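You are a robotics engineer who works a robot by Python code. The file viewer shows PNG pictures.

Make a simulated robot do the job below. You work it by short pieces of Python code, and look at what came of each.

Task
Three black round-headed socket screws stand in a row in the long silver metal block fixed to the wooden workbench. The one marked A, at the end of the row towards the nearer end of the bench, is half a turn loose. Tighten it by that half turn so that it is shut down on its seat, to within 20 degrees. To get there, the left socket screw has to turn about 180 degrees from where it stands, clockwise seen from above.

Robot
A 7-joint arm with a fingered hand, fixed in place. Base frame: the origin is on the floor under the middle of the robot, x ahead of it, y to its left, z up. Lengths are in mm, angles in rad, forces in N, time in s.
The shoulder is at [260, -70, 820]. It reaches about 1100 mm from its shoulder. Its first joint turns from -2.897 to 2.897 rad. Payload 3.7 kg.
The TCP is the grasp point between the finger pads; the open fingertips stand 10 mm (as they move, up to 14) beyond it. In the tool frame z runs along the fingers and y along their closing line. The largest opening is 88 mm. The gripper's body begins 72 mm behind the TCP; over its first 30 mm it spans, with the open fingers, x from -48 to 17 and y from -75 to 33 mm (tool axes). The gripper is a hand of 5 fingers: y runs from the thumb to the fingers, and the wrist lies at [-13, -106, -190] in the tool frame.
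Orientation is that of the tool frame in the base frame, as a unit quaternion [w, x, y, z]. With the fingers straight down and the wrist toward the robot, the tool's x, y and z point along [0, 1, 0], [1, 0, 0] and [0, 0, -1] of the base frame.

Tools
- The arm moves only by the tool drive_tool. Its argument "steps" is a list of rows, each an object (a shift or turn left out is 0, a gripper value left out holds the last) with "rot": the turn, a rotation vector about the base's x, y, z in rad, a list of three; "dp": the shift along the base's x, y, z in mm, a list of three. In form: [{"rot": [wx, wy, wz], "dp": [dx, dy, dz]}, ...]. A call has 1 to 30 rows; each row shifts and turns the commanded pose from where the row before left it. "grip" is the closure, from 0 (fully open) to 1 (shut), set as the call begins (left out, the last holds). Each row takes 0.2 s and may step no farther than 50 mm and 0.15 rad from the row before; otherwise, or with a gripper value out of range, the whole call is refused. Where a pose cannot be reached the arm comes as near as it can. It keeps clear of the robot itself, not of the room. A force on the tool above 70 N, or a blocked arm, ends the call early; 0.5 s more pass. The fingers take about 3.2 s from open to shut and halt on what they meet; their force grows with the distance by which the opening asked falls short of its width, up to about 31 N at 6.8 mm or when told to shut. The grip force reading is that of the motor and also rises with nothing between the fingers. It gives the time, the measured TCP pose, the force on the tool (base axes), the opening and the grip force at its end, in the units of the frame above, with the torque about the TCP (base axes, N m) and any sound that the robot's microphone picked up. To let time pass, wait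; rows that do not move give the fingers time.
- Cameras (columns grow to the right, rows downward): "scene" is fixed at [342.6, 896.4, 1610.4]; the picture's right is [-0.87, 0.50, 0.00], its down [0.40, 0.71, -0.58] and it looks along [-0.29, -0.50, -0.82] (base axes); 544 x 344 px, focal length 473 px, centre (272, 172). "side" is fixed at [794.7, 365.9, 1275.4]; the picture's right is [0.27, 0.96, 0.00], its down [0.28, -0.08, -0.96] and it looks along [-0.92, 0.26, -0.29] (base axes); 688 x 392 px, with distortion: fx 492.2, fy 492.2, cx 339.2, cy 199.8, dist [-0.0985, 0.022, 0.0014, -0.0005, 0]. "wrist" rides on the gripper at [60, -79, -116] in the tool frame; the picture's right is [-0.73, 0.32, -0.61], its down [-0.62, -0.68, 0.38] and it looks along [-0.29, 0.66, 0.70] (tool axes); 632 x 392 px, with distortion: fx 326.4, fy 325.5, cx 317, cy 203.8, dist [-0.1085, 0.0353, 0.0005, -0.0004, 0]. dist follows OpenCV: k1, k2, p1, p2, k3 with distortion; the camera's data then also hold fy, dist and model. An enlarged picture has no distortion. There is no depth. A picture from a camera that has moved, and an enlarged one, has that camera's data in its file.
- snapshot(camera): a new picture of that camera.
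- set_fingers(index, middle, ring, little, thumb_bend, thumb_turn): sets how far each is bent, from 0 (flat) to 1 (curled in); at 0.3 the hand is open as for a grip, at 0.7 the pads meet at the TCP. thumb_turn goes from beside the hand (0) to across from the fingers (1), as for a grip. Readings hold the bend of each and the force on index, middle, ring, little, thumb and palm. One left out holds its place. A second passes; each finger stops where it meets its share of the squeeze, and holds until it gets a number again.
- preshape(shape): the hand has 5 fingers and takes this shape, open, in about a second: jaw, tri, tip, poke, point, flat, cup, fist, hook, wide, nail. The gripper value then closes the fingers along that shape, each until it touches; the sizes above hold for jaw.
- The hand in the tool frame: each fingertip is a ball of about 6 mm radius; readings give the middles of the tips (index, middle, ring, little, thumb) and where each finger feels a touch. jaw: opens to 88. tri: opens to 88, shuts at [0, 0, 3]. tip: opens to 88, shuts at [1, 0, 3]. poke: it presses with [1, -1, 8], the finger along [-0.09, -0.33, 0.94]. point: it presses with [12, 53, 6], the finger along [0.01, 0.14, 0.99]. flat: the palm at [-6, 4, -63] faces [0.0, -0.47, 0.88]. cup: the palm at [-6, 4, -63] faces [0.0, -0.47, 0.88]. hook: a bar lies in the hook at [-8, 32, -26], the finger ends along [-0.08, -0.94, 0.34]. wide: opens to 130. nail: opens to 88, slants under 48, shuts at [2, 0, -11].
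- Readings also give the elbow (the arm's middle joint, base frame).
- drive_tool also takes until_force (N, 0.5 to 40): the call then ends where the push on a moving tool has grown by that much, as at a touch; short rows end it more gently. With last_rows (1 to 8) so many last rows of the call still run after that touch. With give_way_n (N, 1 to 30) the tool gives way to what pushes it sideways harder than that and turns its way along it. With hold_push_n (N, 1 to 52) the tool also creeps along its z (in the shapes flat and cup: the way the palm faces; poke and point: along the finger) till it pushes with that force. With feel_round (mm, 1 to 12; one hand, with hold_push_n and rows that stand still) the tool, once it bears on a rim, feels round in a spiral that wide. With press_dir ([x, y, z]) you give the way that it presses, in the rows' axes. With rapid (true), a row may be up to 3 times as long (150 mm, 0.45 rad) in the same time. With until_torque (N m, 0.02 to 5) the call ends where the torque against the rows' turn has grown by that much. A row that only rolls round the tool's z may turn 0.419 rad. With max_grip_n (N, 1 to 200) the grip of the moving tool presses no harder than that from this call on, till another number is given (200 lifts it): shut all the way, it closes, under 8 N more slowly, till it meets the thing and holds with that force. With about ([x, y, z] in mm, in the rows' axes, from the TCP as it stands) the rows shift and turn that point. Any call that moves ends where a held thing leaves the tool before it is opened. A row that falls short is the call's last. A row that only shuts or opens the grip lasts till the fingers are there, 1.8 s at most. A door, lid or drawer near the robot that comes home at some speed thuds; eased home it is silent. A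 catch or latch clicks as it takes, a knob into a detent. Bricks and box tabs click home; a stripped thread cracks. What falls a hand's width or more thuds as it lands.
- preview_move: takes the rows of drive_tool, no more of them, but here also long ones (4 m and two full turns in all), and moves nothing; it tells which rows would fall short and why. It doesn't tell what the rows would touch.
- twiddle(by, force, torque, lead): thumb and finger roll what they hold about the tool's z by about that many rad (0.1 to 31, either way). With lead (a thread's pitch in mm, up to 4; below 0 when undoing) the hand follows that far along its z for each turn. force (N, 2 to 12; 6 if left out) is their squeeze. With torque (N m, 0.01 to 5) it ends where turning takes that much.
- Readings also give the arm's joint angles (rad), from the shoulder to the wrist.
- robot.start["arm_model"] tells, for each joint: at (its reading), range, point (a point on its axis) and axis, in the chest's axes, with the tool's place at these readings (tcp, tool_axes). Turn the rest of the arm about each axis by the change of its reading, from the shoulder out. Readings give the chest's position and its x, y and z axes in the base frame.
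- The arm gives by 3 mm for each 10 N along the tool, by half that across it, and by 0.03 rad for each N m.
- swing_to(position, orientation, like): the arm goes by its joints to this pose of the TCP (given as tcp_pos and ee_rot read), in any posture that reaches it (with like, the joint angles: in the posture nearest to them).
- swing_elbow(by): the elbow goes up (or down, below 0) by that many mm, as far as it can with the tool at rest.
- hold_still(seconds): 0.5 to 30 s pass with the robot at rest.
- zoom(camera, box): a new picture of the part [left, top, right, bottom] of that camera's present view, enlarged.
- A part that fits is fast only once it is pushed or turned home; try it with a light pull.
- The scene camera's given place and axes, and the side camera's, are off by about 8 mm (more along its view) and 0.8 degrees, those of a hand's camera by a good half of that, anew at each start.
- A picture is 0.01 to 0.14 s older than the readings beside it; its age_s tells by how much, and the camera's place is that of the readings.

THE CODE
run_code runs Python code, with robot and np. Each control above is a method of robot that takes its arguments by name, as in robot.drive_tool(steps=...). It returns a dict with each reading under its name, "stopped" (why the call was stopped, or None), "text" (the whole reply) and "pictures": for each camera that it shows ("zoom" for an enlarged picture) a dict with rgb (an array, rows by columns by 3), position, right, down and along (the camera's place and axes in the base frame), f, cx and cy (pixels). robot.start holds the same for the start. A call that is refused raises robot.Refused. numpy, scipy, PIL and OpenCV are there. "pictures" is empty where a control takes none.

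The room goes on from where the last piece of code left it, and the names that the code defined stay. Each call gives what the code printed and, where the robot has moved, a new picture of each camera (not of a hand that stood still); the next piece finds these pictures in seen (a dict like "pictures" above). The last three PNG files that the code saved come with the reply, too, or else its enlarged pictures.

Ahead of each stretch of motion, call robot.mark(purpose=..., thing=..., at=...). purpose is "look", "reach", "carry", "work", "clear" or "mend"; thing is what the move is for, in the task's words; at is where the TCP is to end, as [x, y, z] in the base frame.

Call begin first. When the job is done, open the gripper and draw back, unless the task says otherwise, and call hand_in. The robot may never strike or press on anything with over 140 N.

Request:
begin()

```text
The code runs in /workdir/runs/start0.
clock: 0.0
tcp_pos: [-48.6, 388.4, 1075.3]
ee_rot: [-0.001, 0.707, 0.707, 0.0]
force: [-0.4, 0.0, -0.2]
ft_torque: [-0.01, 0.0, 0.0]
grip_width: 87.7
gripper_force: 0.0
shape: jaw
bend: [0.3, 0.3, 0.3, 0.3, 0.3, 0.97]
finger forces: [0.0, 0.0, 0.0, 0.0, 0.0, 0.0]
fingertips: [[5.2, 48.8, 2.1], [-9.1, 50.4, 3.5], [-22.8, 49.6, -0.8], [-36.4, 48.3, -15.9], [-0.4, -50.3, 1.0]]
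joint angles: [0.038, -0.775, 1.567, 1.295, 0.133, 1.82, 1.573]
elbow: [-63.7, -16.3, 1153.2]
chest position: [260.9, 0.3, 819.2]
chest axes: [[1.0, 0.0, -0.0002], [0.0, 1.0, -0.0003], [0.0002, 0.0003, 1.0]]
at 0 s; pictures: scene, wrist, side
```

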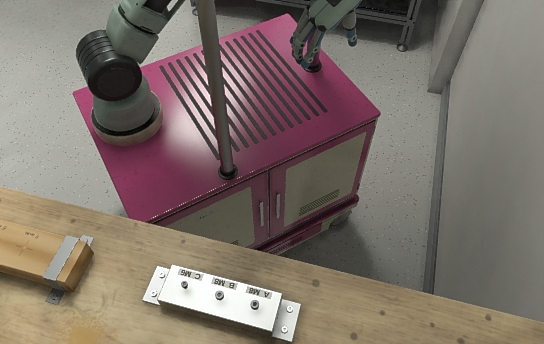

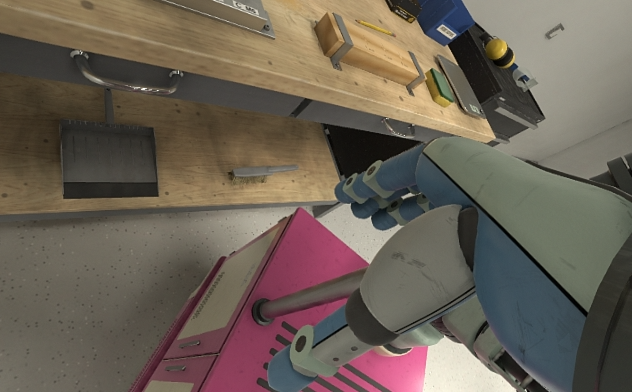

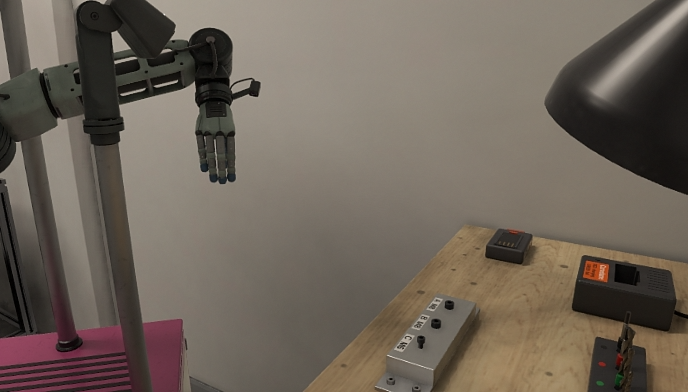

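```python
import numpy as np
from PIL import Image
print(robot.start.keys())
print(robot.start['arm_model'])
for k,v in robot.start['pictures'].items():
    print(k,{a:b for a,b in v.items() if a!='rgb'})
z1=robot.zoom(camera='side',box=[560,280,688,392])
z2=robot.zoom(camera='side',box=[370,280,500,392])
z3=robot.zoom(camera='scene',box=[135,250,315,344])
```

```text
dict_keys(['stopped', 'text', 'clock', 'tcp_pos', 'ee_rot', 'force', 'ft_torque', 'grip_width', 'gripper_force', 'shape', 'bend', 'finger forces', 'fingertips', 'joint angles', 'elbow', 'chest position', 'chest axes', 'pictures', 'arm_model'])
{'at': [0.03822, -0.77458, 1.56678, 1.29434, 0.13352, 1.82125, 1.57254], 'range': [[-2.86234, 2.86234], [-1.46608, 2.05949], [-2.56563, 2.56563], [0.03491, 2.56563], [-2.86234, 2.86234], [-2.00713, 2.00713], [-3.00197, 3.00197]], 'point': [[-0.1, -70.2, -159.6], [-0.1, -70.2, 0.4], [-98.0, -66.5, 100.4], [-324.4, -16.1, 333.8], [-373.1, 101.8, 388.7], [-415.6, 374.2, 444.4], [-373.5, 374.3, 388.5]], 'axis': [[0.0002, 0.0003, -1.0], [0.0382, 0.9993, 0.0003], [-0.699, 0.0265, 0.7146], [-0.7139, 0.0316, -0.6995], [-0.1512, 0.9685, 0.198], [-0.7986, -0.0016, -0.6019], [0.6019, 0.0014, -0.7986]], 'slides': [False, False, False, False, False, False, False], 'tcp': [-309.7, 387.1, 254.7], 'tool_axes': [[-0.0008, 1.0, 0.0012], [1.0, 0.0008, 0.0001], [0.0001, 0.0012, -1.0]]}
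scene {'position': array([ 342.6,  896.4, 1610.4]), 'right': array([-0.8685,  0.4956,  0.    ]), 'down': array([ 0.4047,  0.7092, -0.5773]), 'along': array([-0.2861, -0.5014, -0.8165]), 'f': 472.6, 'cx': 272.0, 'cy': 172.0, 'age_s': 0.042}
wrist {'position': array([-127.9,  448.6, 1189.9]), 'right': array([ 0.3239, -0.726 ,  0.6066]), 'down': array([-0.6807, -0.6241, -0.3836]), 'along': array([ 0.6572, -0.2887, -0.6964]), 'f': 326.4, 'cx': 317.0, 'cy': 203.8, 'fy': 325.5, 'dist': array([-0.1085,  0.0353,  0.0005, -0.0004,  0.    ]), 'model': 'radial', 'age_s': 0.046}
side {'position': array([ 794.7,  365.9, 1275.4]), 'right': array([0.2679, 0.9635, 0.    ]), 'down': array([ 0.2798, -0.0778, -0.9569]), 'along': array([-0.9219,  0.2563, -0.2905]), 'f': 492.2, 'cx': 339.2, 'cy': 199.8, 'fy': 492.2, 'dist': array([-0.0985,  0.022 ,  0.0014, -0.0005,  0.    ]), 'model': 'radial', 'age_s': 0.02}
at 0 s; pictures: 002_zoom.png, 003_zoom.png, 004_zoom.png
```

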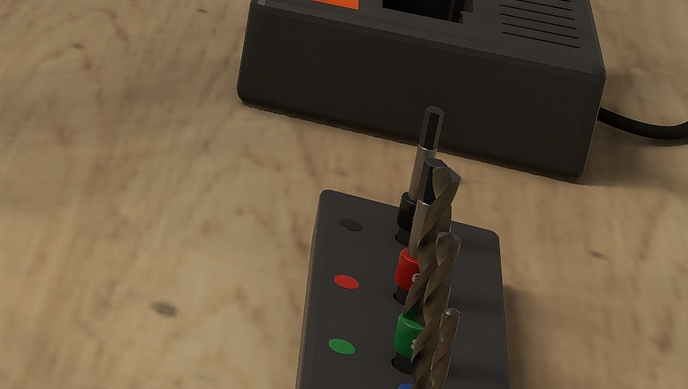

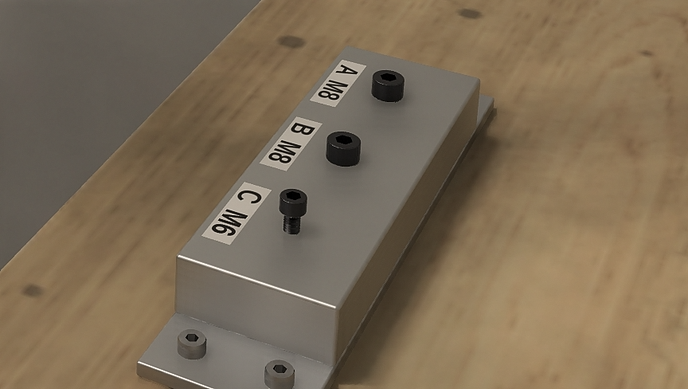

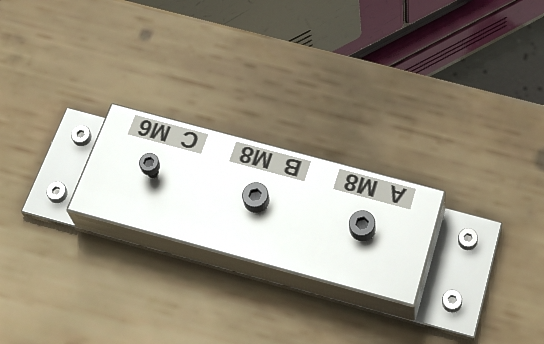

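```python
zs=robot.zoom(camera='side',box=[430,293,470,317])
zc=robot.zoom(camera='scene',box=[237,294,273,317])
zw=robot.zoom(camera='wrist',box=[300,0,560,160])
for z in (zs,zc,z2,z3):
    print({a:b for a,b in z['pictures']['zoom'].items() if a!='rgb'}, z['pictures']['zoom']['rgb'].shape)
```

```text
{'position': array([ 794.7,  365.9, 1275.4]), 'right': array([0.2679, 0.9635, 0.    ]), 'down': array([ 0.2798, -0.0778, -0.9569]), 'along': array([-0.9219,  0.2563, -0.2905]), 'f': 7117.7, 'cx': -1274.8, 'cy': -1341.1, 'age_s': 0.02} (389, 688, 3)
{'position': array([ 342.6,  896.4, 1610.4]), 'right': array([-0.8685,  0.4956,  0.    ]), 'down': array([ 0.4047,  0.7092, -0.5773]), 'along': array([-0.2861, -0.5014, -0.8165]), 'f': 7067.9, 'cx': 526.3, 'cy': -1824.7, 'age_s': 0.042} (344, 544, 3)
{'position': array([ 794.7,  365.9, 1275.4]), 'right': array([0.2679, 0.9635, 0.    ]), 'down': array([ 0.2798, -0.0778, -0.9569]), 'along': array([-0.9219,  0.2563, -0.2905]), 'f': 1642.1, 'cx': 17.2, 'cy': -268.2, 'age_s': 0.02} (389, 688, 3)
{'position': array([ 342.6,  896.4, 1610.4]), 'right': array([-0.8685,  0.4956,  0.    ]), 'down': array([ 0.4047,  0.7092, -0.5773]), 'along': array([-0.2861, -0.5014, -0.8165]), 'f': 1428.2, 'cx': 414.0, 'cy': -175.8, 'age_s': 0.042} (344, 544, 3)
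at 0 s; pictures: 005_zoom.png, 006_zoom.png, 007_zoom.png
```

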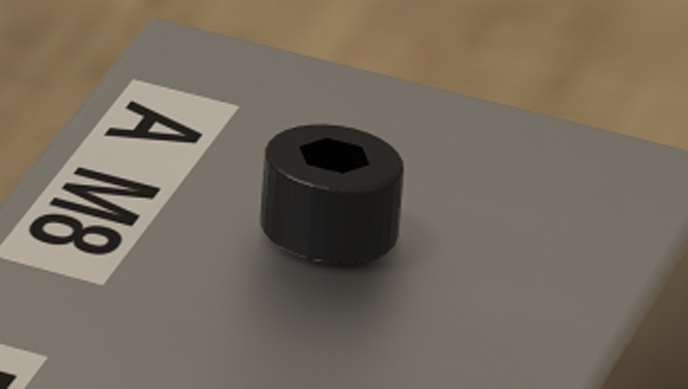

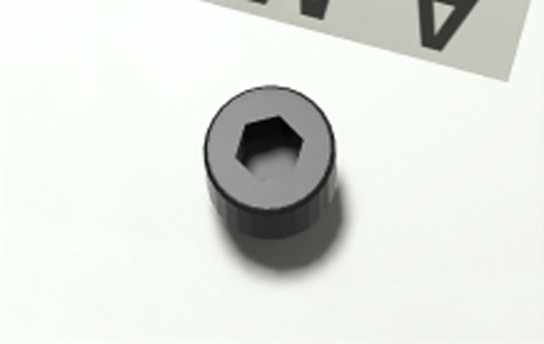

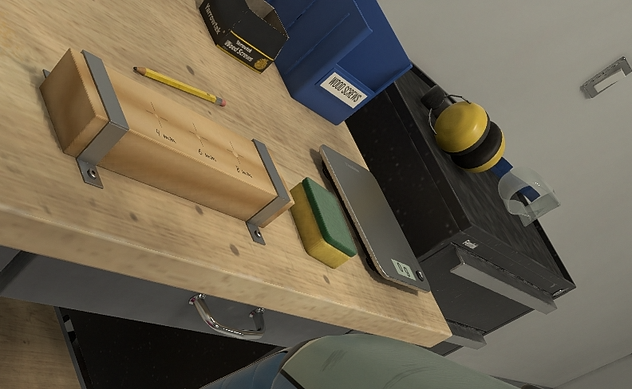

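```python
import cv2
from scipy.spatial.transform import Rotation as Rot
def ray(p,u,v):
    fy=p.get('fy',p['f'])
    if 'dist' in p and p['dist'] is not None:
        K=np.array([[p['f'],0,p['cx']],[0,fy,p['cy']],[0,0,1.]])
        x,y=cv2.undistortPoints(np.array([[[u,v]]],float),K,np.array(p['dist'],float))[0,0]
    else:
        x,y=(u-p['cx'])/p['f'],(v-p['cy'])/fy
    d=x*np.array(p['right'])+y*np.array(p['down'])+np.array(p['along'])
    return np.array(p['position'],float),d/np.linalg.norm(d)
def proj(p,X):
    d=np.array(X,float)-p['position']
    x,y,z=d@p['right'],d@p['down'],d@p['along']
    x/=z;y/=z
    if 'dist' in p and p['dist'] is not None:
        k1,k2,p1,p2,k3=p['dist'];r2=x*x+y*y;s=1+k1*r2+k2*r2*r2+k3*r2**3
        x,y=x*s+2*p1*x*y+p2*(r2+2*x*x),y*s+p1*(r2+2*y*y)+2*p2*x*y
    return np.array([p['cx']+p['f']*x,p['cy']+p.get('fy',p['f'])*y])
def tri(rays):
    A=np.zeros((3,3));b=np.zeros(3)
    for o,d in rays:
        M=np.eye(3)-np.outer(d,d);A+=M;b+=M@o
    X=np.linalg.solve(A,b)
    return X,[round(float(np.linalg.norm(np.cross(X-o,d))),2) for o,d in rays]
def onz(p,u,v,z):
    o,d=ray(p,u,v);return o+d*(z-o[2])/d[2]
P=lambda z:z['pictures']['zoom']
np.set_printoptions(precision=3,suppress=True)
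print('A',tri([ray(P(zs),334,156),ray(P(zc),269.5,148.5)]))
pts={'A':((388,77),(362,222)),'B':((343,139),(255,194)),'C':((293,196),(149,161)),
'c1':((177,256),(112,104)),'c2':((336,308),(68,208)),'c3':((349,46),(445,191)),'c4':((480,79),(415,306)),'s1':((192,338),(80,134)),'s2':((280,369),(56,191))}
X={}
for k,(a,b) in pts.items():
    X[k],e=tri([ray(P(z2),*a),ray(P(z3),*b)]);print(k,X[k],e)
print(np.linalg.norm(X['A']-X['B']),np.linalg.norm(X['B']-X['C']),np.linalg.norm(X['c1']-X['c2']),np.linalg.norm(X['c1']-X['c3']))
print('diam', 131/7067.9*((X['A']-P(zc)['position'])@P(zc)['along']), 140/7117.7*((X['A']-P(zs)['position'])@P(zs)['along']))
zw2=robot.zoom(camera='wrist',box=[150,0,300,70])
```

```text
A (array([246.443, 677.203, 940.346]), [1.31, 1.31])
A [246.377 676.935 940.507] [1.43, 1.43]
B [284.45  638.146 939.246] [1.02, 1.02]
C [322.576 599.289 944.184] [1.01, 1.01]
c1 [325.898 554.501 929.353] [0.46, 0.46]
c2 [366.587 595.339 929.019] [1.3, 1.3]
c3 [202.552 681.115 932.282] [1.86, 1.86]
c4 [243.052 722.101 931.357] [1.91, 1.91]
s1 [346.514 552.596 910.725] [0.6, 0.6]
s2 [368.88  575.267 910.298] [0.8, 0.8]
54.366251221028676 54.66136279757533 57.64874867570023 176.78734151810173
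diam 12.687553404893862 13.424351951532845
at 0 s; pictures: 008_zoom.png
```

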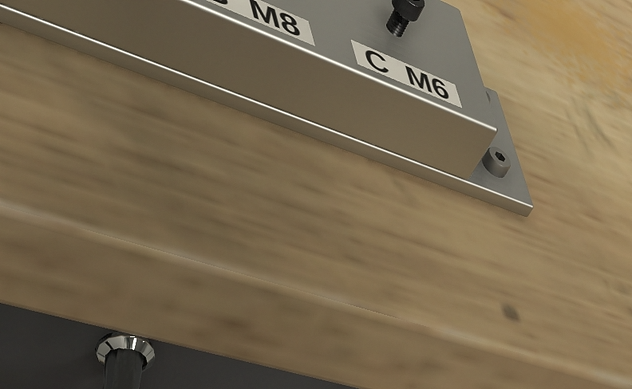

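```python
S=robot.start['pictures']
print('c1',tri([ray(P(z2),177,256),ray(P(z3),112,104),ray(P(zw2),497,130)]), proj(P(zw2),X['c1']))
print('s1',tri([ray(P(z2),192,338),ray(P(z3),80,134),ray(P(zw2),500,157)]), proj(P(zw2),X['s1']))
pb,e=tri([ray(S['scene'],313,66),ray(S['side'],69,345)]);print('thin pole base',pb,e)
pb2,e=tri([ray(S['scene'],228,172),ray(S['wrist'],262,311)]);print('pole base',pb2,e)
print(onz(S['scene'],228,172,pb[2]))
for z in (900,1100,1200,1300,1400): print(z,proj(S['side'],[pb2[0],pb2[1],z]),proj(S['scene'],[pb2[0],pb2[1],z]))
zz=robot.zoom(camera='side',box=[0,0,344,196])
r=robot.preview_move(steps=[{'dp':[295,289,-60]}]);print(r['text'])
print({k:v for k,v in r.items() if k not in('text','pictures')})
```

```text
c1 (array([328.936, 547.461, 929.783]), [6.33, 6.97, 11.69]) [448.166  95.318]
s1 (array([349.455, 545.539, 911.269]), [6.45, 6.92, 11.78]) [453.732 124.692]
thin pole base [-303.01    15.034  629.039] [0.5, 0.5]
pole base [ 96.439 228.326 625.333] [6.63, 6.63]
[ 95.919 238.304 629.039]
900 [124.884 316.986] [215.742  93.681]
1100 [105.721 187.671] [204.567  11.754]
1200 [ 96.211 114.481] [197.132 -42.76 ]
1300 [87.036 35.874] [ 187.853 -110.786]
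1400 [ 78.361 -47.664] [ 175.95  -198.058]
would fall short: row 1 (row 1: the arm would meet the robot's body; short by 79.0 mm and 0.0 rad; another posture of the arm reaches the last pose)
fingertips at the last pose, as now bent (base frame): [[295.0, 681.0, 1012.0], [296.0, 667.0, 1011.0], [296.0, 653.0, 1014.0], [294.0, 640.0, 1030.0], [196.0, 676.0, 1013.0]]
{'stopped': None, 'would fall short': "row 1 (row 1: the arm would meet the robot's body; short by 79.0 mm and 0.0 rad; another posture of the arm reaches the last pose)", 'fingertips at the last pose, as now bent (base frame)': [[295.0, 681.0, 1012.0], [296.0, 667.0, 1011.0], [296.0, 653.0, 1014.0], [294.0, 640.0, 1030.0], [196.0, 676.0, 1013.0]]}
at 0 s; pictures: scene, wrist, side, 009_zoom.png
```

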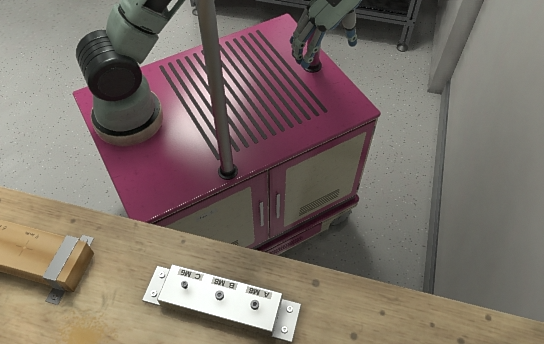

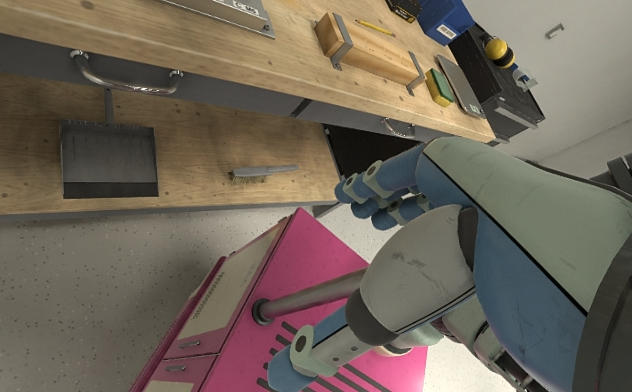

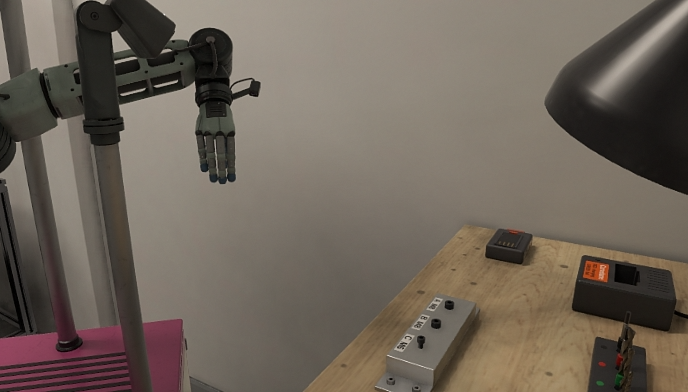

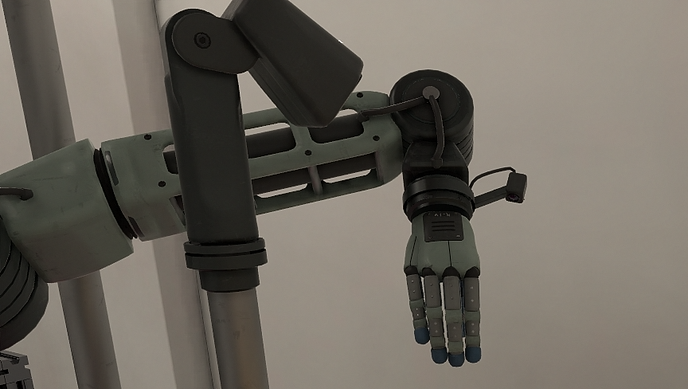

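```python
tcp0=np.array(robot.start['tcp_pos'])
for zt in (1000,942):
  for yaw in (-60,-30,0,20,40,60,80,100,130):
    r=robot.preview_move(steps=[{'dp':list(np.array([250,668,zt])-tcp0),'rot':[0,0,np.radians(yaw)]}])
    print(zt,yaw,r.get('would fall short'), r['text'][:60] if not r.get('would fall short') else '')
```

```text
1000 -60 row 1 (row 1: the arm would meet the robot's body; short by 175.0 mm and 0.436 rad; no clear posture reaches the last pose from here; it does with the tool turned by [0.506, -0.14, 0.0] rad about the base axes) 
1000 -30 row 1 (row 1: the arm would meet the robot's body; short by 122.0 mm and 0.157 rad; another posture of the arm reaches the last pose) 
1000 0 row 1 (row 1: the arm would meet the robot's body; short by 64.0 mm and 0.0 rad; another posture of the arm reaches the last pose) 
1000 20 row 1 (row 1: the arm would meet the robot's body; short by 23.0 mm and 0.017 rad; another posture of the arm reaches the last pose) 
1000 40 None every row is in reach
fingertips at the last pose, as now be
1000 60 row 1 (row 1: the arm would meet the robot's body; short by 10.0 mm and 0.017 rad; another posture of the arm reaches the last pose) 
1000 80 row 1 (row 1: the arm would meet the robot's body; short by 51.0 mm and 0.175 rad; another posture of the arm reaches the last pose) 
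1000 100 row 1 (row 1: the arm would meet the robot's body; short by 114.0 mm and 0.471 rad; another posture of the arm reaches the last pose) 
1000 130 row 1 (row 1: the arm would meet the robot's body; short by 172.0 mm and 0.942 rad; another posture of the arm reaches the last pose) 
942 -60 row 1 (row 1: the arm would meet the robot's body; short by 144.0 mm and 0.349 rad; no clear posture reaches the last pose from here; it does with the tool turned by [0.454, 0.262, 0.0] rad about the base axes) 
942 -30 row 1 (row 1: the arm would meet the robot's body; short by 107.0 mm and 0.14 rad; another posture of the arm reaches the last pose) 
942 0 row 1 (row 1: the arm would meet the robot's body; short by 46.0 mm and 0.0 rad; another posture of the arm reaches the last pose) 
942 20 row 1 (row 1: the arm would meet the robot's body; short by 9.0 mm and 0.0 rad; another posture of the arm reaches the last pose) 
942 40 None every row is in reach
fingertips at the last pose, as now be
942 60 None every row is in reach
fingertips at the last pose, as now be
942 80 row 1 (row 1: the arm would meet the robot's body; short by 52.0 mm and 0.175 rad; another posture of the arm reaches the last pose) 
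942 100 row 1 (row 1: the arm would meet the robot's body; short by 117.0 mm and 0.471 rad; another posture of the arm reaches the last pose) 
942 130 row 1 (row 1: the arm would meet the robot's body; short by 176.0 mm and 0.925 rad; another posture of the arm reaches the last pose)
at 0 s; pictures: scene, wrist, side
```

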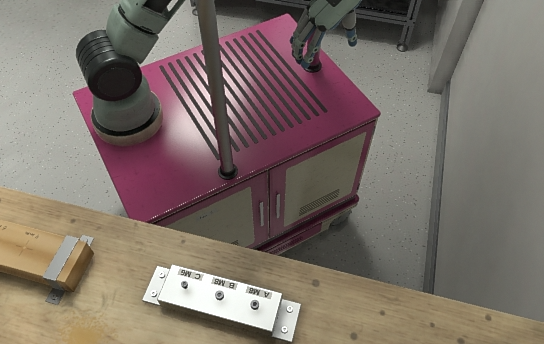

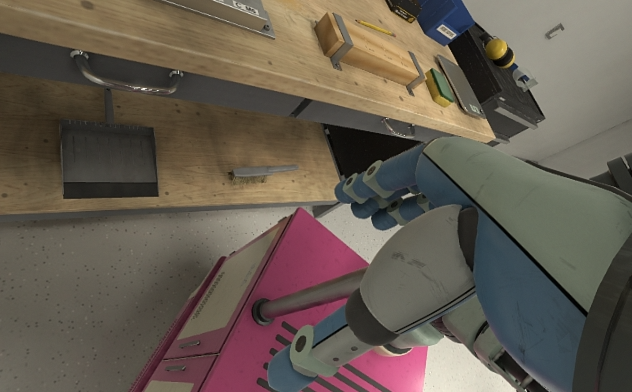

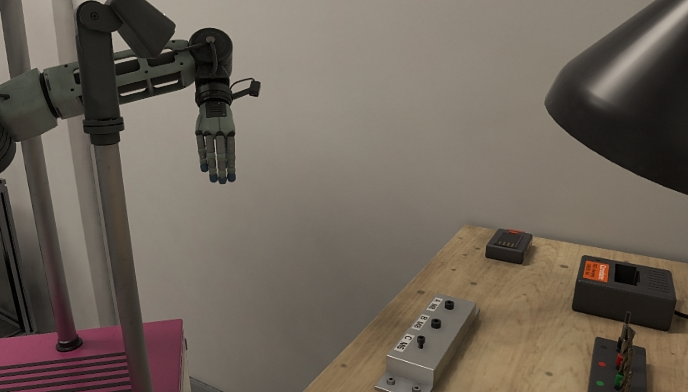

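```python
def Rq(q): return Rot.from_quat([q[1],q[2],q[3],q[0]]).as_matrix()
def tips(r): return np.array(r['tcp_pos'])+np.array(r['fingertips'])@Rq(r['ee_rot']).T
T0=tips(robot.start)
hs=robot.zoom(camera='side',box=[170,140,270,197]);hc=robot.zoom(camera='scene',box=[275,15,375,78])
from PIL import ImageDraw
def overlay(p,pts,name,r=3):
    im=Image.fromarray(np.array(p['rgb']).astype(np.uint8));d=ImageDraw.Draw(im)
    for x in pts:
        u,v=proj(p,x);d.ellipse([u-r,v-r,u+r,v+r],outline=(255,0,0))
    im.save(name)
overlay(P(hs),T0,'a.png');overlay(P(hc),T0,'b.png');overlay(S['wrist'],T0,'c.png')
for t in T0: print(t,proj(P(hs),t),proj(P(hc),t),proj(S['wrist'],t))
for tgt in ([246,677,940],[256,677,940],[266,677,940],[276,677,940],[260,655,940],[275,655,940],[250,695,940]):
  for yaw in (35,45):
    r=robot.preview_move(steps=[{'dp':list(np.array(tgt)-tcp0),'rot':[0,0,np.radians(yaw)]}])
    print(tgt,yaw,r.get('would fall short'))
```

```text
[   0.197  393.603 1073.138] [381.603 279.451] [140.772 251.737] [336.045 189.306]
[   1.795  379.305 1071.716] [321.44 290.85] [111.873 229.71 ] [352.845 204.32 ]
[   1.001  365.599 1075.998] [261.051 276.642] [ 91.689 192.323] [373.941 217.177]
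[  -0.278  351.978 1091.08 ] [196.594 217.573] [ 74.147 126.997] [409.291 224.061]
[ -98.901  388.001 1074.371] [340.443 186.404] [396.468 133.331] [271.751 372.373]
[246, 677, 940] 35 None
[246, 677, 940] 45 None
[256, 677, 940] 35 None
[256, 677, 940] 45 None
[266, 677, 940] 35 row 1 (row 1: the arm would meet the robot's body; short by 6.0 mm and 0.0 rad; another posture of the arm reaches the last pose)
[266, 677, 940] 45 None
[276, 677, 940] 35 row 1 (row 1: the arm would meet the robot's body; short by 11.0 mm and 0.017 rad; another posture of the arm reaches the last pose)
[276, 677, 940] 45 row 1 (row 1: the arm would meet the robot's body; short by 10.0 mm and 0.017 rad; another posture of the arm reaches the last pose)
[260, 655, 940] 35 None
[260, 655, 940] 45 None
[275, 655, 940] 35 None
[275, 655, 940] 45 None
[250, 695, 940] 35 row 1 (row 1: the arm would meet the robot's body; short by 25.0 mm and 0.035 rad; another posture of the arm reaches the last pose)
[250, 695, 940] 45 row 1 (row 1: the arm would meet the robot's body; short by 11.0 mm and 0.017 rad; another posture of the arm reaches the last pose)
at 0 s; pictures: scene, wrist, side, a.png, b.png, c.png
```

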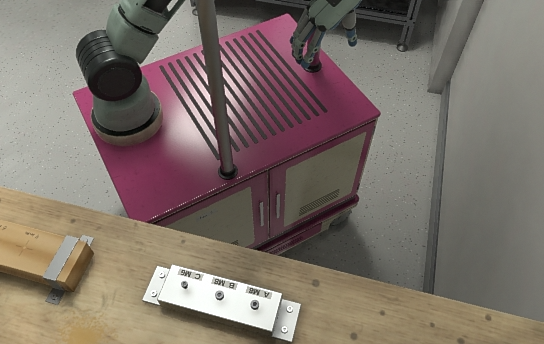

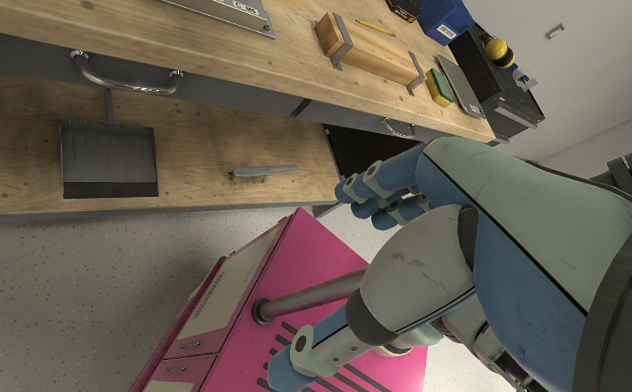

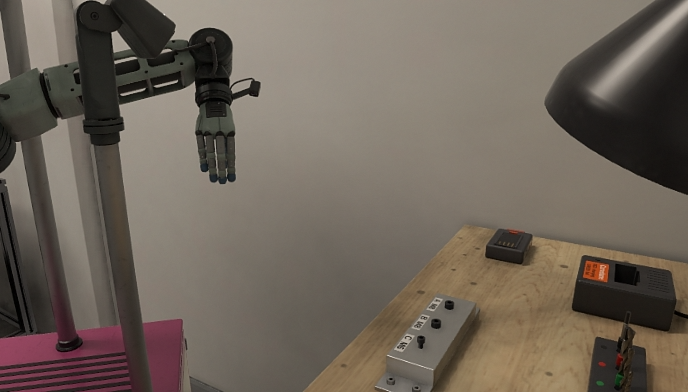

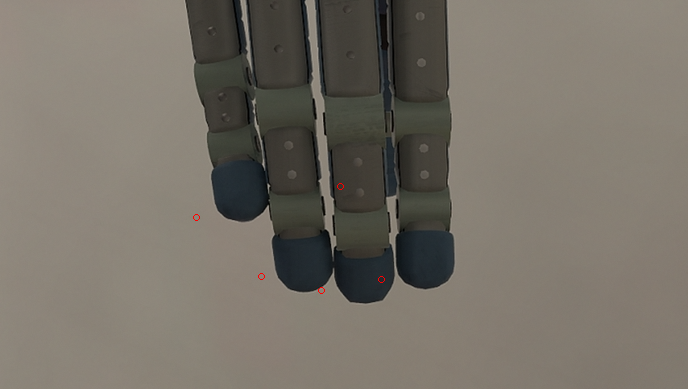

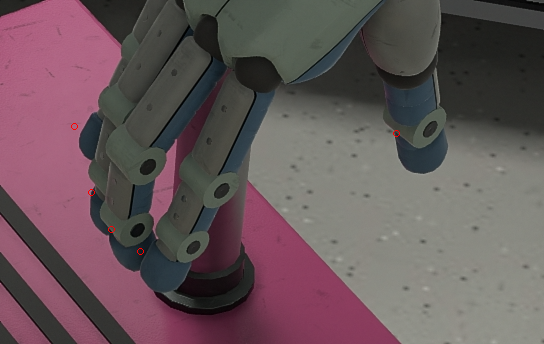

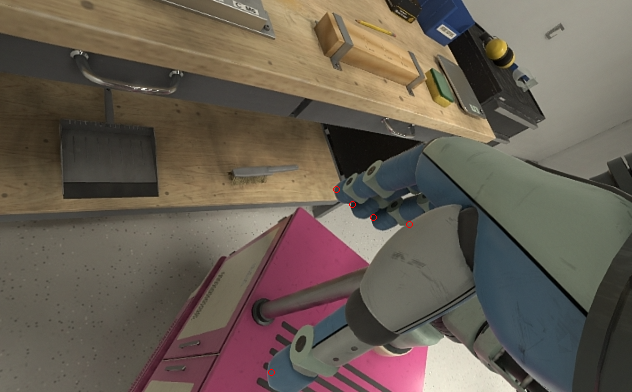

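```python
def avgzoom(cam,box,n=4):
    ps=[P(robot.zoom(camera=cam,box=box)) for i in range(n)]
    p=dict(ps[-1]);p['rgb']=np.mean([np.array(q['rgb'],float) for q in ps],0);return p
boxS=[430,293,470,317];boxC=[237,294,273,317]
refS=avgzoom('side',boxS);refC=avgzoom('scene',boxC)
refS2=avgzoom('side',[385,292,500,357],2);refC2=avgzoom('scene',[172,268,268,328],2)
def rect(p,center,half=10,s=25):
    n=int(2*half*s);g=(np.arange(n)-n/2+.5)/s
    xx,yy=np.meshgrid(g,-g)
    d=np.stack([xx+center[0],yy+center[1],0*xx+center[2]],-1)-p['position']
    z=d@p['along'];u=p['cx']+p['f']*(d@p['right'])/z;v=p['cy']+p['f']*(d@p['down'])/z
    return cv2.remap(np.array(p['rgb'],np.float32),u.astype(np.float32),v.astype(np.float32),cv2.INTER_CUBIC)
a=rect(refC,onz(refC,269.5,148.5,940));b=rect(refS,onz(refS,334,156,940))
Image.fromarray(np.clip(np.hstack([a,b*3]),0,255).astype(np.uint8)).save('a.png')
def path(dp,rot,n):
    t=np.linspace(0,1,n+1);s=t*t*(3-2*t);w=np.diff(s)
    return [{'dp':[float(x) for x in np.array(dp)*k],'rot':[float(x) for x in np.array(rot)*k]} for k in w]
hover=np.array([250,667,978.])
rows=path(hover-tcp0,[0,0,np.radians(43)],15)
print(max(np.linalg.norm(r['dp']) for r in rows))
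print(robot.preview_move(steps=rows+[{'dp':[0,0,-42]}])['text'])
```

```text
41.919611504592545
every row is in reach
fingertips at the last pose, as now bent (base frame): [[281.0, 703.0, 933.0], [292.0, 693.0, 932.0], [301.0, 683.0, 935.0], [309.0, 672.0, 951.0], [212.0, 632.0, 934.0]]
at 0 s; pictures: scene, wrist, side, a.png
```

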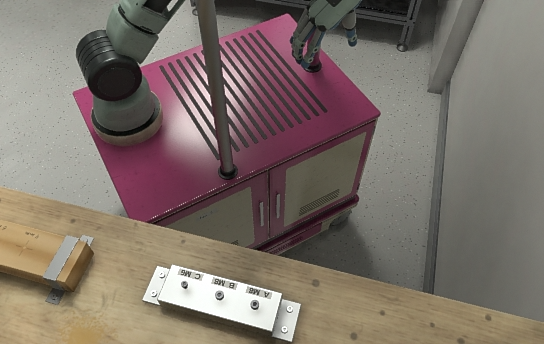

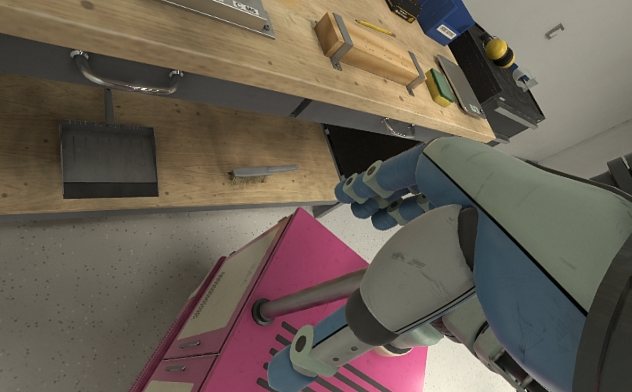

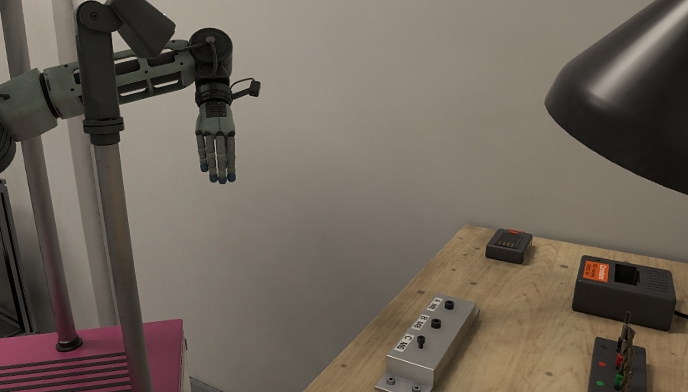

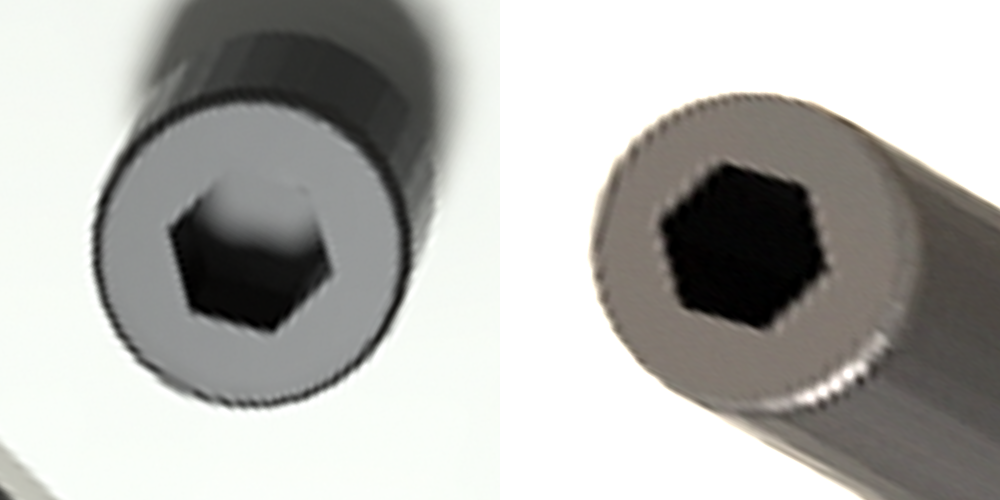

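```python
robot.mark(purpose='reach',thing='socket screw A',at=[250,667,937])
r=robot.preshape(shape='tip');print(r['text'])
r=robot.drive_tool(steps=rows,grip=0.62);print(r['text'])
rh=r
```

```text
clock: 0.9
tcp_pos: [-48.6, 388.4, 1075.3]
ee_rot: [-0.001, 0.707, 0.707, 0.0]
force: [-0.4, 0.1, -0.1]
ft_torque: [0.0, 0.0, 0.01]
grip_width: 87.8
gripper_force: 0.0
shape: tip
bend: [0.31, 0.9, 0.92, 0.92, 0.33, 0.97]
finger forces: [0.0, 0.0, 0.0, 0.0, 0.0, 0.0]
fingertips: [[0.2, 48.4, 1.6], [-7.4, -3.2, -34.8], [-21.0, -7.2, -41.7], [-30.8, -6.6, -46.4], [-0.4, -50.3, 1.0]]
joint angles: [0.038, -0.775, 1.567, 1.295, 0.133, 1.822, 1.573]
elbow: [-63.7, -16.3, 1153.2]
chest position: [260.9, 0.3, 819.2]
chest axes: [[1.0, 0.0, -0.0002], [0.0, 1.0, -0.0003], [0.0002, 0.0003, 1.0]]
clock: 5.7
tcp_pos: [250.2, 665.6, 976.8]
ee_rot: [0.002, 0.399, 0.917, 0.0]
force: [0.0, 0.6, 1.3]
ft_torque: [0.04, 0.0, -0.02]
grip_width: 31.1
gripper_force: 0.0
shape: tip
bend: [0.54, 0.93, 0.95, 0.96, 0.56, 1.0]
finger forces: [0.0, 0.0, 0.1, 0.0, 0.0, 0.0]
fingertips: [[0.1, 22.9, 2.9], [-8.4, -2.8, -39.2], [-21.2, -6.3, -46.2], [-30.8, -6.6, -52.5], [0.2, -23.3, 3.0]]
joint angles: [0.733, -0.939, 1.599, 1.326, 0.742, 1.077, 0.342]
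elbow: [9.5, 214.8, 1094.9]
joints allow a turn about the tool's z of: [0.175, 0.0]
chest position: [261.9, 0.5, 819.2]
chest axes: [[1.0, 0.0, -0.0004], [0.0, 1.0, -0.0009], [0.0004, 0.0009, 1.0]]
at 6 s; pictures: scene, wrist, side
```

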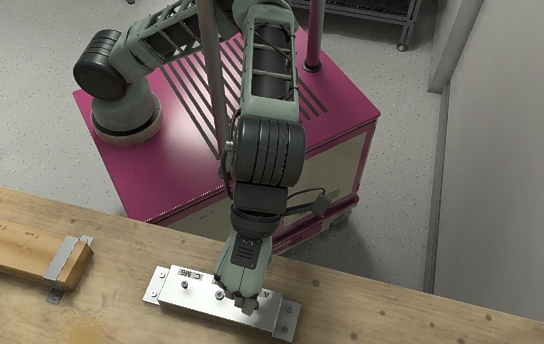

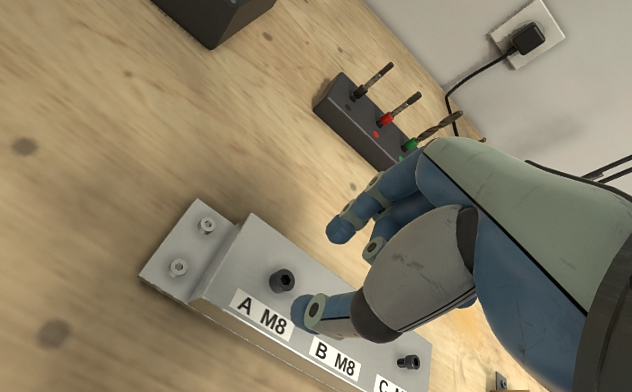

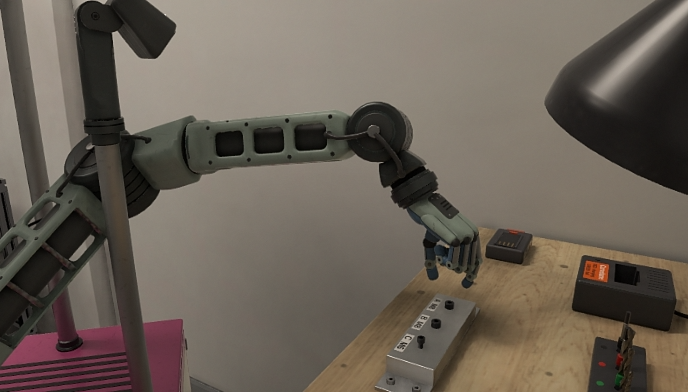

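```python
T1=tips(rh);print(T1)
h1s=robot.zoom(camera='side',box=[395,255,510,320]);h1w=robot.zoom(camera='wrist',box=[215,205,415,335])
h1w2=robot.zoom(camera='wrist',box=[130,190,450,392])
overlay(P(h1s),T1[[0,4]],'a.png');overlay(P(h1w),T1[[0,4]],'b.png');overlay(P(h1w2),[], 'c.png')
for t in T1[[0,4]]: print(proj(P(h1s),t),proj(P(h1w),t))
for z in (h1s,h1w,h1w2): print({a:b for a,b in P(z).items() if a!='rgb'})
```

```text
[[ 266.898  681.278  973.936]
 [ 253.733  657.608 1016.026]
 [ 259.871  645.867 1023.067]
 [ 266.172  638.649 1029.402]
 [ 233.026  649.86   973.762]]
[385.768 186.065] [346.647  83.699]
[195.541 139.722] [247.541 319.623]
{'position': array([ 794.7,  365.9, 1275.4]), 'right': array([0.268, 0.964, 0.   ]), 'down': array([ 0.28 , -0.078, -0.957]), 'along': array([-0.922,  0.256, -0.29 ]), 'f': 2860.2, 'cx': -323.7, 'cy': -321.6, 'age_s': 0.026}
{'position': array([ 150.9,  657.3, 1094.3]), 'right': array([ 0.732, -0.309,  0.607]), 'down': array([-0.073, -0.921, -0.382]), 'along': array([ 0.677,  0.235, -0.697]), 'f': 949.7, 'cx': 321.8, 'cy': -3.6, 'age_s': 0.019}
{'position': array([ 150.9,  657.3, 1094.3]), 'right': array([ 0.732, -0.309,  0.607]), 'down': array([-0.073, -0.921, -0.382]), 'along': array([ 0.677,  0.235, -0.697]), 'f': 590.8, 'cx': 369.3, 'cy': 26.0, 'age_s': 0.019}
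at 6 s; pictures: a.png, b.png, c.png
```

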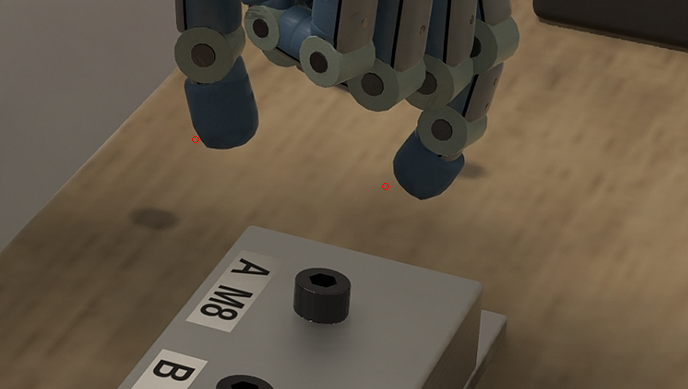

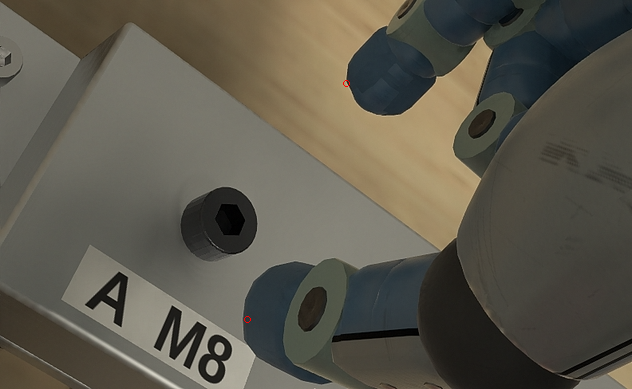

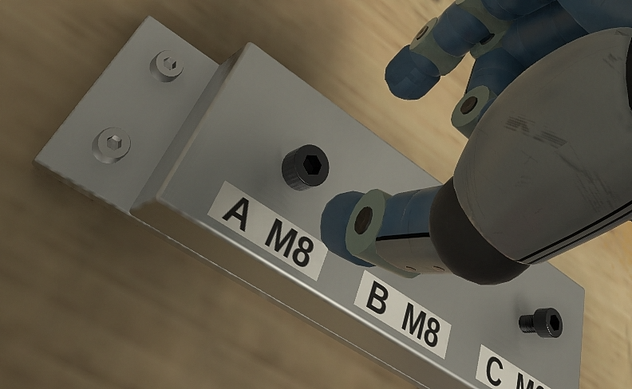

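```python
from scipy.optimize import least_squares
# observations: (cam, picture, point name or xyz, uv, sigma px)
obs=[]
for k,(a,b) in pts.items():
    s=1.0 if k in('A','B','C','s1','s2') else 2.0
    obs+= [('side',P(z2),k,a,s),('scene',P(z3),k,b,s)]
obs+=[('side',P(zs),'A',(334,156),2),('scene',P(zc),'A',(269.5,148.5),2),
('wrist',P(zw2),'c1',(497,130),5),('wrist',P(zw2),'s1',(500,157),4),
('wrist',P(h1w2),'C',(549,323),1.5),('wrist',P(h1w2),'c3',(155,199),3),('wrist',P(h1w2),'c4',(250,42),3),('wrist',P(h1w2),'c2',(585,288),3),
('wrist',P(h1w),'A',(230,219.5),1),('side',P(h1s),'A',(323,279),1),
('side',P(h1s),T1[0],(424,170),4),('side',P(h1s),T1[4],(227,121),5),
('wrist',P(h1w),T1[0],(384,80),5),('wrist',P(h1w),T1[4],(290,314),8),
('side',P(hs),T0[0],(425,262),5),('side',P(hs),T0[1],(364,276),5),('side',P(hs),T0[2],(303,265),5),
('scene',P(hc),T0[0],(164,269),4),('scene',P(hc),T0[4],(422,152),4),
('wrist',S['wrist'],T0[0],(346,191),3),('wrist',S['wrist'],T0[4],(287,372),4)]
names=list(pts);cams=['side','scene','wrist']
def corr(p,c):
    M=np.array([p['right'],p['down'],p['along']]).T
    q=dict(p);q['position']=np.array(p['position'])+M@c[:3]
    M2=M@Rot.from_rotvec(c[3:]).as_matrix()
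    q['right'],q['down'],q['along']=M2.T;return q
def res(x,obs):
    C={c:x[6*i:6*i+6] for i,c in enumerate(cams)};Y={n:x[18+3*i:21+3*i] for i,n in enumerate(names)}
    o=[]
    for cam,p,k,uv,s in obs:
        o+=list((proj(corr(p,C[cam]),Y[k] if isinstance(k,str) else k)-uv)/s)
    for c in cams:
        f=0.6 if c=='wrist' else 1
        o+=list(C[c][:3]/(np.array([5,5,8])*f))+list(C[c][3:]/(0.009*f))
    zt=np.mean([Y[c][2] for c in('c1','c2','c3','c4')])
    o+=[(Y[c][2]-zt)/0.5 for c in('c1','c2','c3','c4')]
    return np.array(o)
x0=np.r_[np.zeros(18),np.concatenate([X[n] for n in names])]
def fit(obs):
    so=least_squares(res,x0,args=(obs,),x_scale='jac');sd=np.sqrt(np.diag(np.linalg.inv(so.jac.T@so.jac)))
    C={c:so.x[6*i:6*i+6] for i,c in enumerate(cams)};Y={n:so.x[18+3*i:21+3*i] for i,n in enumerate(names)}
    print(so.cost,C)
    for i,n in enumerate(names):print(n,Y[n],sd[18+3*i:21+3*i])
    print(so.fun[:2*len(obs)].reshape(-1,2).round(1).tolist())
    return C,Y
C,Y=fit(obs)
print('A in tool',(Y['A']-rh['tcp_pos'])@Rq(rh['ee_rot']))
```

```text
12.384525592621776 {'side': array([-3.796,  2.17 , -2.881, -0.002, -0.007, -0.   ]), 'scene': array([-4.535, -0.673, -1.912,  0.005, -0.005,  0.003]), 'wrist': array([-5.783,  0.164, -5.38 ,  0.004, -0.003,  0.003])}
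A [250.831 667.576 939.167] [0.658 0.489 0.638]
B [289.253 628.523 938.489] [0.826 0.619 0.791]
C [327.573 589.868 943.652] [0.834 0.655 0.748]
c1 [331.447 544.885 929.712] [1.106 0.887 0.844]
c2 [372.585 585.972 929.816] [1.079 0.875 0.836]
c3 [205.724 671.364 929.768] [0.851 0.708 0.835]
c4 [247.204 712.661 929.802] [0.931 0.77  0.837]
s1 [352.166 543.075 911.312] [0.981 0.761 0.89 ]
s2 [374.546 565.79  911.034] [1.004 0.783 0.932]
[[0.5, -0.1], [-0.0, 0.7], [0.2, 0.1], [0.0, -0.3], [-0.3, 0.2], [0.7, 0.5], [0.0, 0.0], [0.0, -0.2], [0.0, -0.4], [-0.6, 0.5], [-1.1, 0.1], [0.6, 0.4], [-0.1, -0.1], [-0.1, 0.4], [-0.1, 0.1], [0.1, -0.0], [0.0, 0.0], [0.0, -0.1], [0.2, -0.6], [-0.4, -0.5], [0.1, -0.3], [0.1, -0.6], [0.8, -0.1], [0.5, -0.5], [-0.1, 0.2], [-0.8, 0.7], [-0.4, 0.2], [-0.0, 0.5], [-1.0, -0.1], [0.5, 0.5], [-0.7, 0.7], [0.3, -0.4], [-0.2, 0.5], [0.0, -0.0], [0.2, -0.6], [0.6, 0.1], [-0.4, -0.4], [0.1, -0.1], [0.7, -1.3]]
A in tool [ 1.153  1.749 37.632]
at 6 s; pictures: none, as the robot has not moved
```

```python
robot.mark(purpose='reach',thing='socket screw A',at=[250.8,667.6,940.5])
rows=path(np.array([250.8,667.6,943.5])-np.array(rh['tcp_pos']),[0,0,0],7)
print(robot.preview_move(steps=rows)['text'])
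r=robot.drive_tool(steps=rows,grip=0.71);print(r['text'])
r2=r;T2=tips(r);print(T2[[0,4]])
h2s=robot.zoom(camera='side',box=[410,275,490,320]);h2w=robot.zoom(camera='wrist',box=[260,225,380,305])
Image.fromarray(P(h2s)['rgb']).save('a.png');Image.fromarray(P(h2w)['rgb']).save('b.png')
for t in list(T2[[0,4]])+[Y['A']]: print(proj(corr(P(h2s),C['side']),t),proj(corr(P(h2w),C['wrist']),t))
```

```text
every row is in reach
fingertips at the last pose, as now bent (base frame): [[266.0, 683.0, 941.0], [253.0, 660.0, 983.0], [259.0, 648.0, 990.0], [265.0, 640.0, 996.0], [233.0, 652.0, 941.0]]
clock: 7.4
tcp_pos: [250.7, 667.8, 943.7]
ee_rot: [0.0, 0.398, 0.917, -0.001]
force: [0.4, 0.4, 0.0]
ft_torque: [0.01, -0.03, -0.01]
grip_width: 24.8
gripper_force: 0.2
shape: tip
bend: [0.58, 0.93, 0.95, 0.96, 0.6, 1.0]
finger forces: [0.1, 0.0, 0.0, 0.0, 0.0, 0.0]
fingertips: [[-0.5, 18.6, 3.7], [-7.3, -2.5, -38.8], [-21.2, -6.3, -46.2], [-30.8, -6.6, -52.5], [0.2, -19.0, 3.4]]
joint angles: [0.721, -0.965, 1.623, 1.382, 0.764, 1.019, 0.335]
elbow: [-1.0, 214.5, 1084.8]
joints allow a turn about the tool's z of: [0.349, 0.0]
chest position: [261.9, 0.5, 819.2]
chest axes: [[1.0, 0.0, -0.0004], [0.0, 1.0, -0.001], [0.0004, 0.001, 1.0]]
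[[264.625 680.131 939.966]
 [236.682 654.963 940.335]]
[447.709 260.157] [395.187  67.472]
[228.716 197.464] [278.977 365.564]
[336.93 234.21] [336.855 206.394]
at 7 s; pictures: scene, wrist, side, a.png, b.png
```

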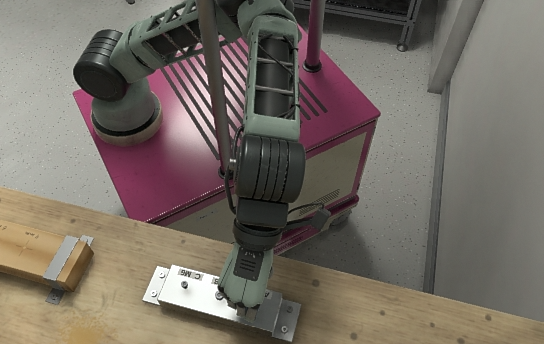

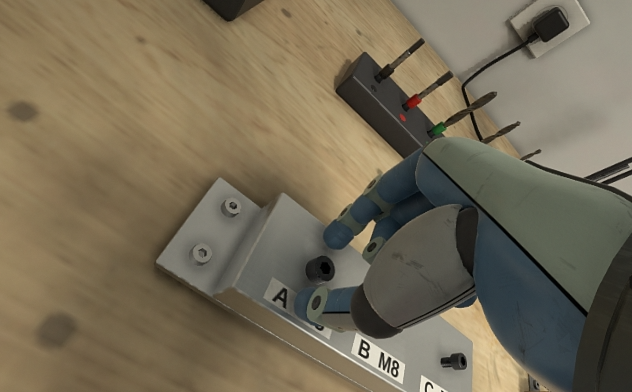

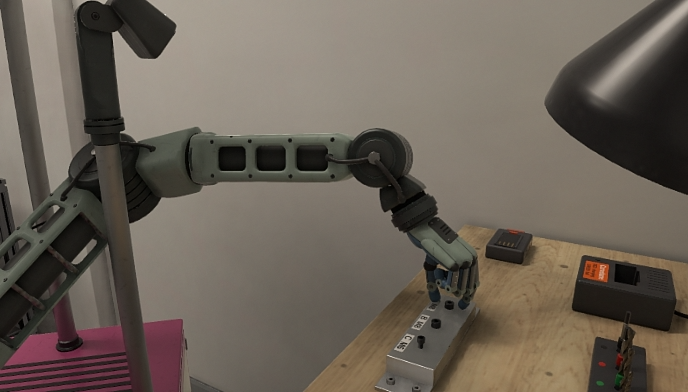

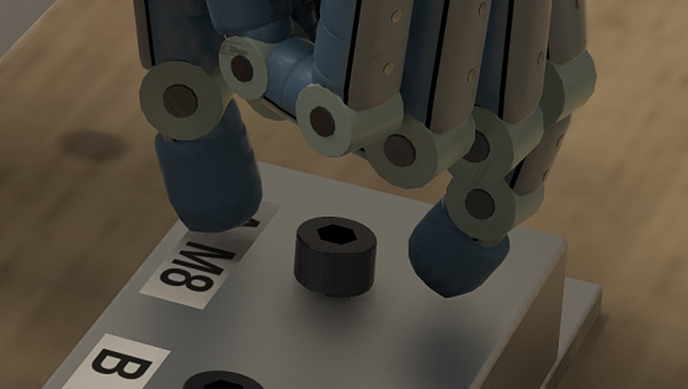

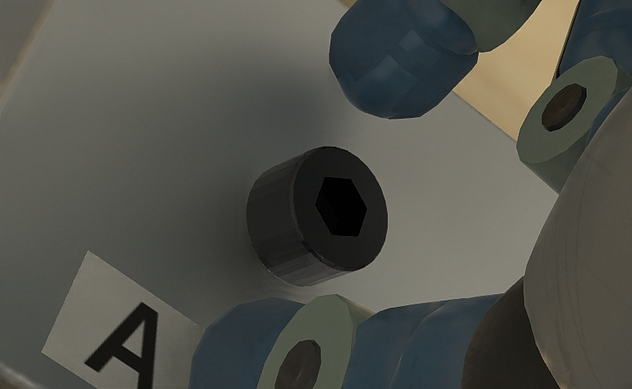

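```python
obs2=obs+[('wrist',P(h2w),'A',(341,207),2),('side',P(h2s),'A',(337,234),1.5)]
C,Y=fit(obs2)
print('A in tool',(Y['A']-r2['tcp_pos'])@Rq(r2['ee_rot']))
refW=avgzoom('wrist',[280,243,360,293],3)
r=robot.drive_tool(steps=[{'dp':[0,0,-1.0]}]*2+[{'dp':[0,0,-0.5]}]*5,until_force=1.5);print(r['text'])
r3=r
h3s=robot.zoom(camera='side',box=[410,275,490,320]);h3w=robot.zoom(camera='wrist',box=[260,225,380,305])
Image.fromarray(P(h3s)['rgb']).save('a.png');Image.fromarray(P(h3w)['rgb']).save('b.png')
```

```text
13.249745190036625 {'side': array([-3.773,  2.155, -2.729, -0.002, -0.007, -0.   ]), 'scene': array([-4.694, -0.69 , -1.73 ,  0.005, -0.005,  0.003]), 'wrist': array([-6.219,  0.338, -5.05 ,  0.005, -0.001,  0.002])}
A [250.897 667.491 939.349] [0.655 0.48  0.614]
B [289.296 628.462 938.646] [0.825 0.613 0.778]
C [327.591 589.881 943.782] [0.833 0.647 0.74 ]
c1 [331.47  544.83  929.847] [1.105 0.883 0.833]
c2 [372.601 585.97  929.968] [1.078 0.868 0.825]
c3 [205.79  671.292 929.914] [0.847 0.705 0.822]
c4 [247.231 712.555 929.939] [0.93  0.765 0.826]
s1 [352.182 543.044 911.458] [0.981 0.756 0.878]
s2 [374.555 565.764 911.194] [1.004 0.777 0.921]
[[0.5, -0.1], [-0.1, 0.7], [0.2, 0.1], [0.0, -0.3], [-0.2, 0.2], [0.7, 0.6], [-0.0, 0.0], [0.0, -0.2], [0.1, -0.4], [-0.6, 0.6], [-1.1, 0.1], [0.6, 0.4], [-0.2, -0.1], [-0.1, 0.3], [-0.2, 0.1], [0.1, 0.0], [0.0, 0.0], [0.0, -0.0], [0.3, -0.6], [-0.4, -0.6], [0.0, -0.5], [0.0, -0.8], [0.9, 0.2], [0.5, -0.5], [-0.1, 0.1], [-0.8, 0.9], [0.3, 0.4], [-0.0, 0.5], [-1.0, -0.0], [0.5, 0.6], [-0.6, 0.7], [0.3, -0.4], [-0.2, 0.6], [0.0, 0.0], [0.2, -0.6], [0.7, 0.1], [-0.3, -0.4], [0.2, -0.1], [0.8, -1.3], [-0.8, -0.2], [-0.0, 0.1]]
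A in tool [-0.357 -0.059  4.352]
clock: 9.7
tcp_pos: [248.0, 668.1, 939.6]
ee_rot: [0.0, 0.399, 0.917, -0.001]
force: [0.3, -0.2, 0.8]
ft_torque: [0.0, 0.0, 0.0]
grip_width: 24.9
gripper_force: 0.0
shape: tip
bend: [0.58, 0.93, 0.95, 0.96, 0.6, 1.0]
finger forces: [0.0, 0.1, 0.1, 0.0, 0.4, 0.1]
fingertips: [[-0.5, 18.6, 3.7], [-7.3, -2.5, -38.8], [-21.2, -6.3, -46.2], [-30.8, -6.6, -52.5], [0.2, -19.0, 3.4]]
touch: [-, -, -, -, [3.7, -21.8, 10.4]]
joint angles: [0.717, -0.965, 1.625, 1.391, 0.766, 1.012, 0.333]
elbow: [-1.4, 215.9, 1084.1]
joints allow a turn about the tool's z of: [0.349, 0.0]
chest position: [261.9, 0.5, 819.2]
chest axes: [[1.0, 0.0, -0.0004], [0.0, 1.0, -0.0009], [0.0004, 0.0009, 1.0]]
stopped in row 7: the force on the tool changed by as much as was asked; the commanded pose now lies on the row's line, as far along as the tool got
at 10 s; pictures: scene, wrist, side, a.png, b.png
```

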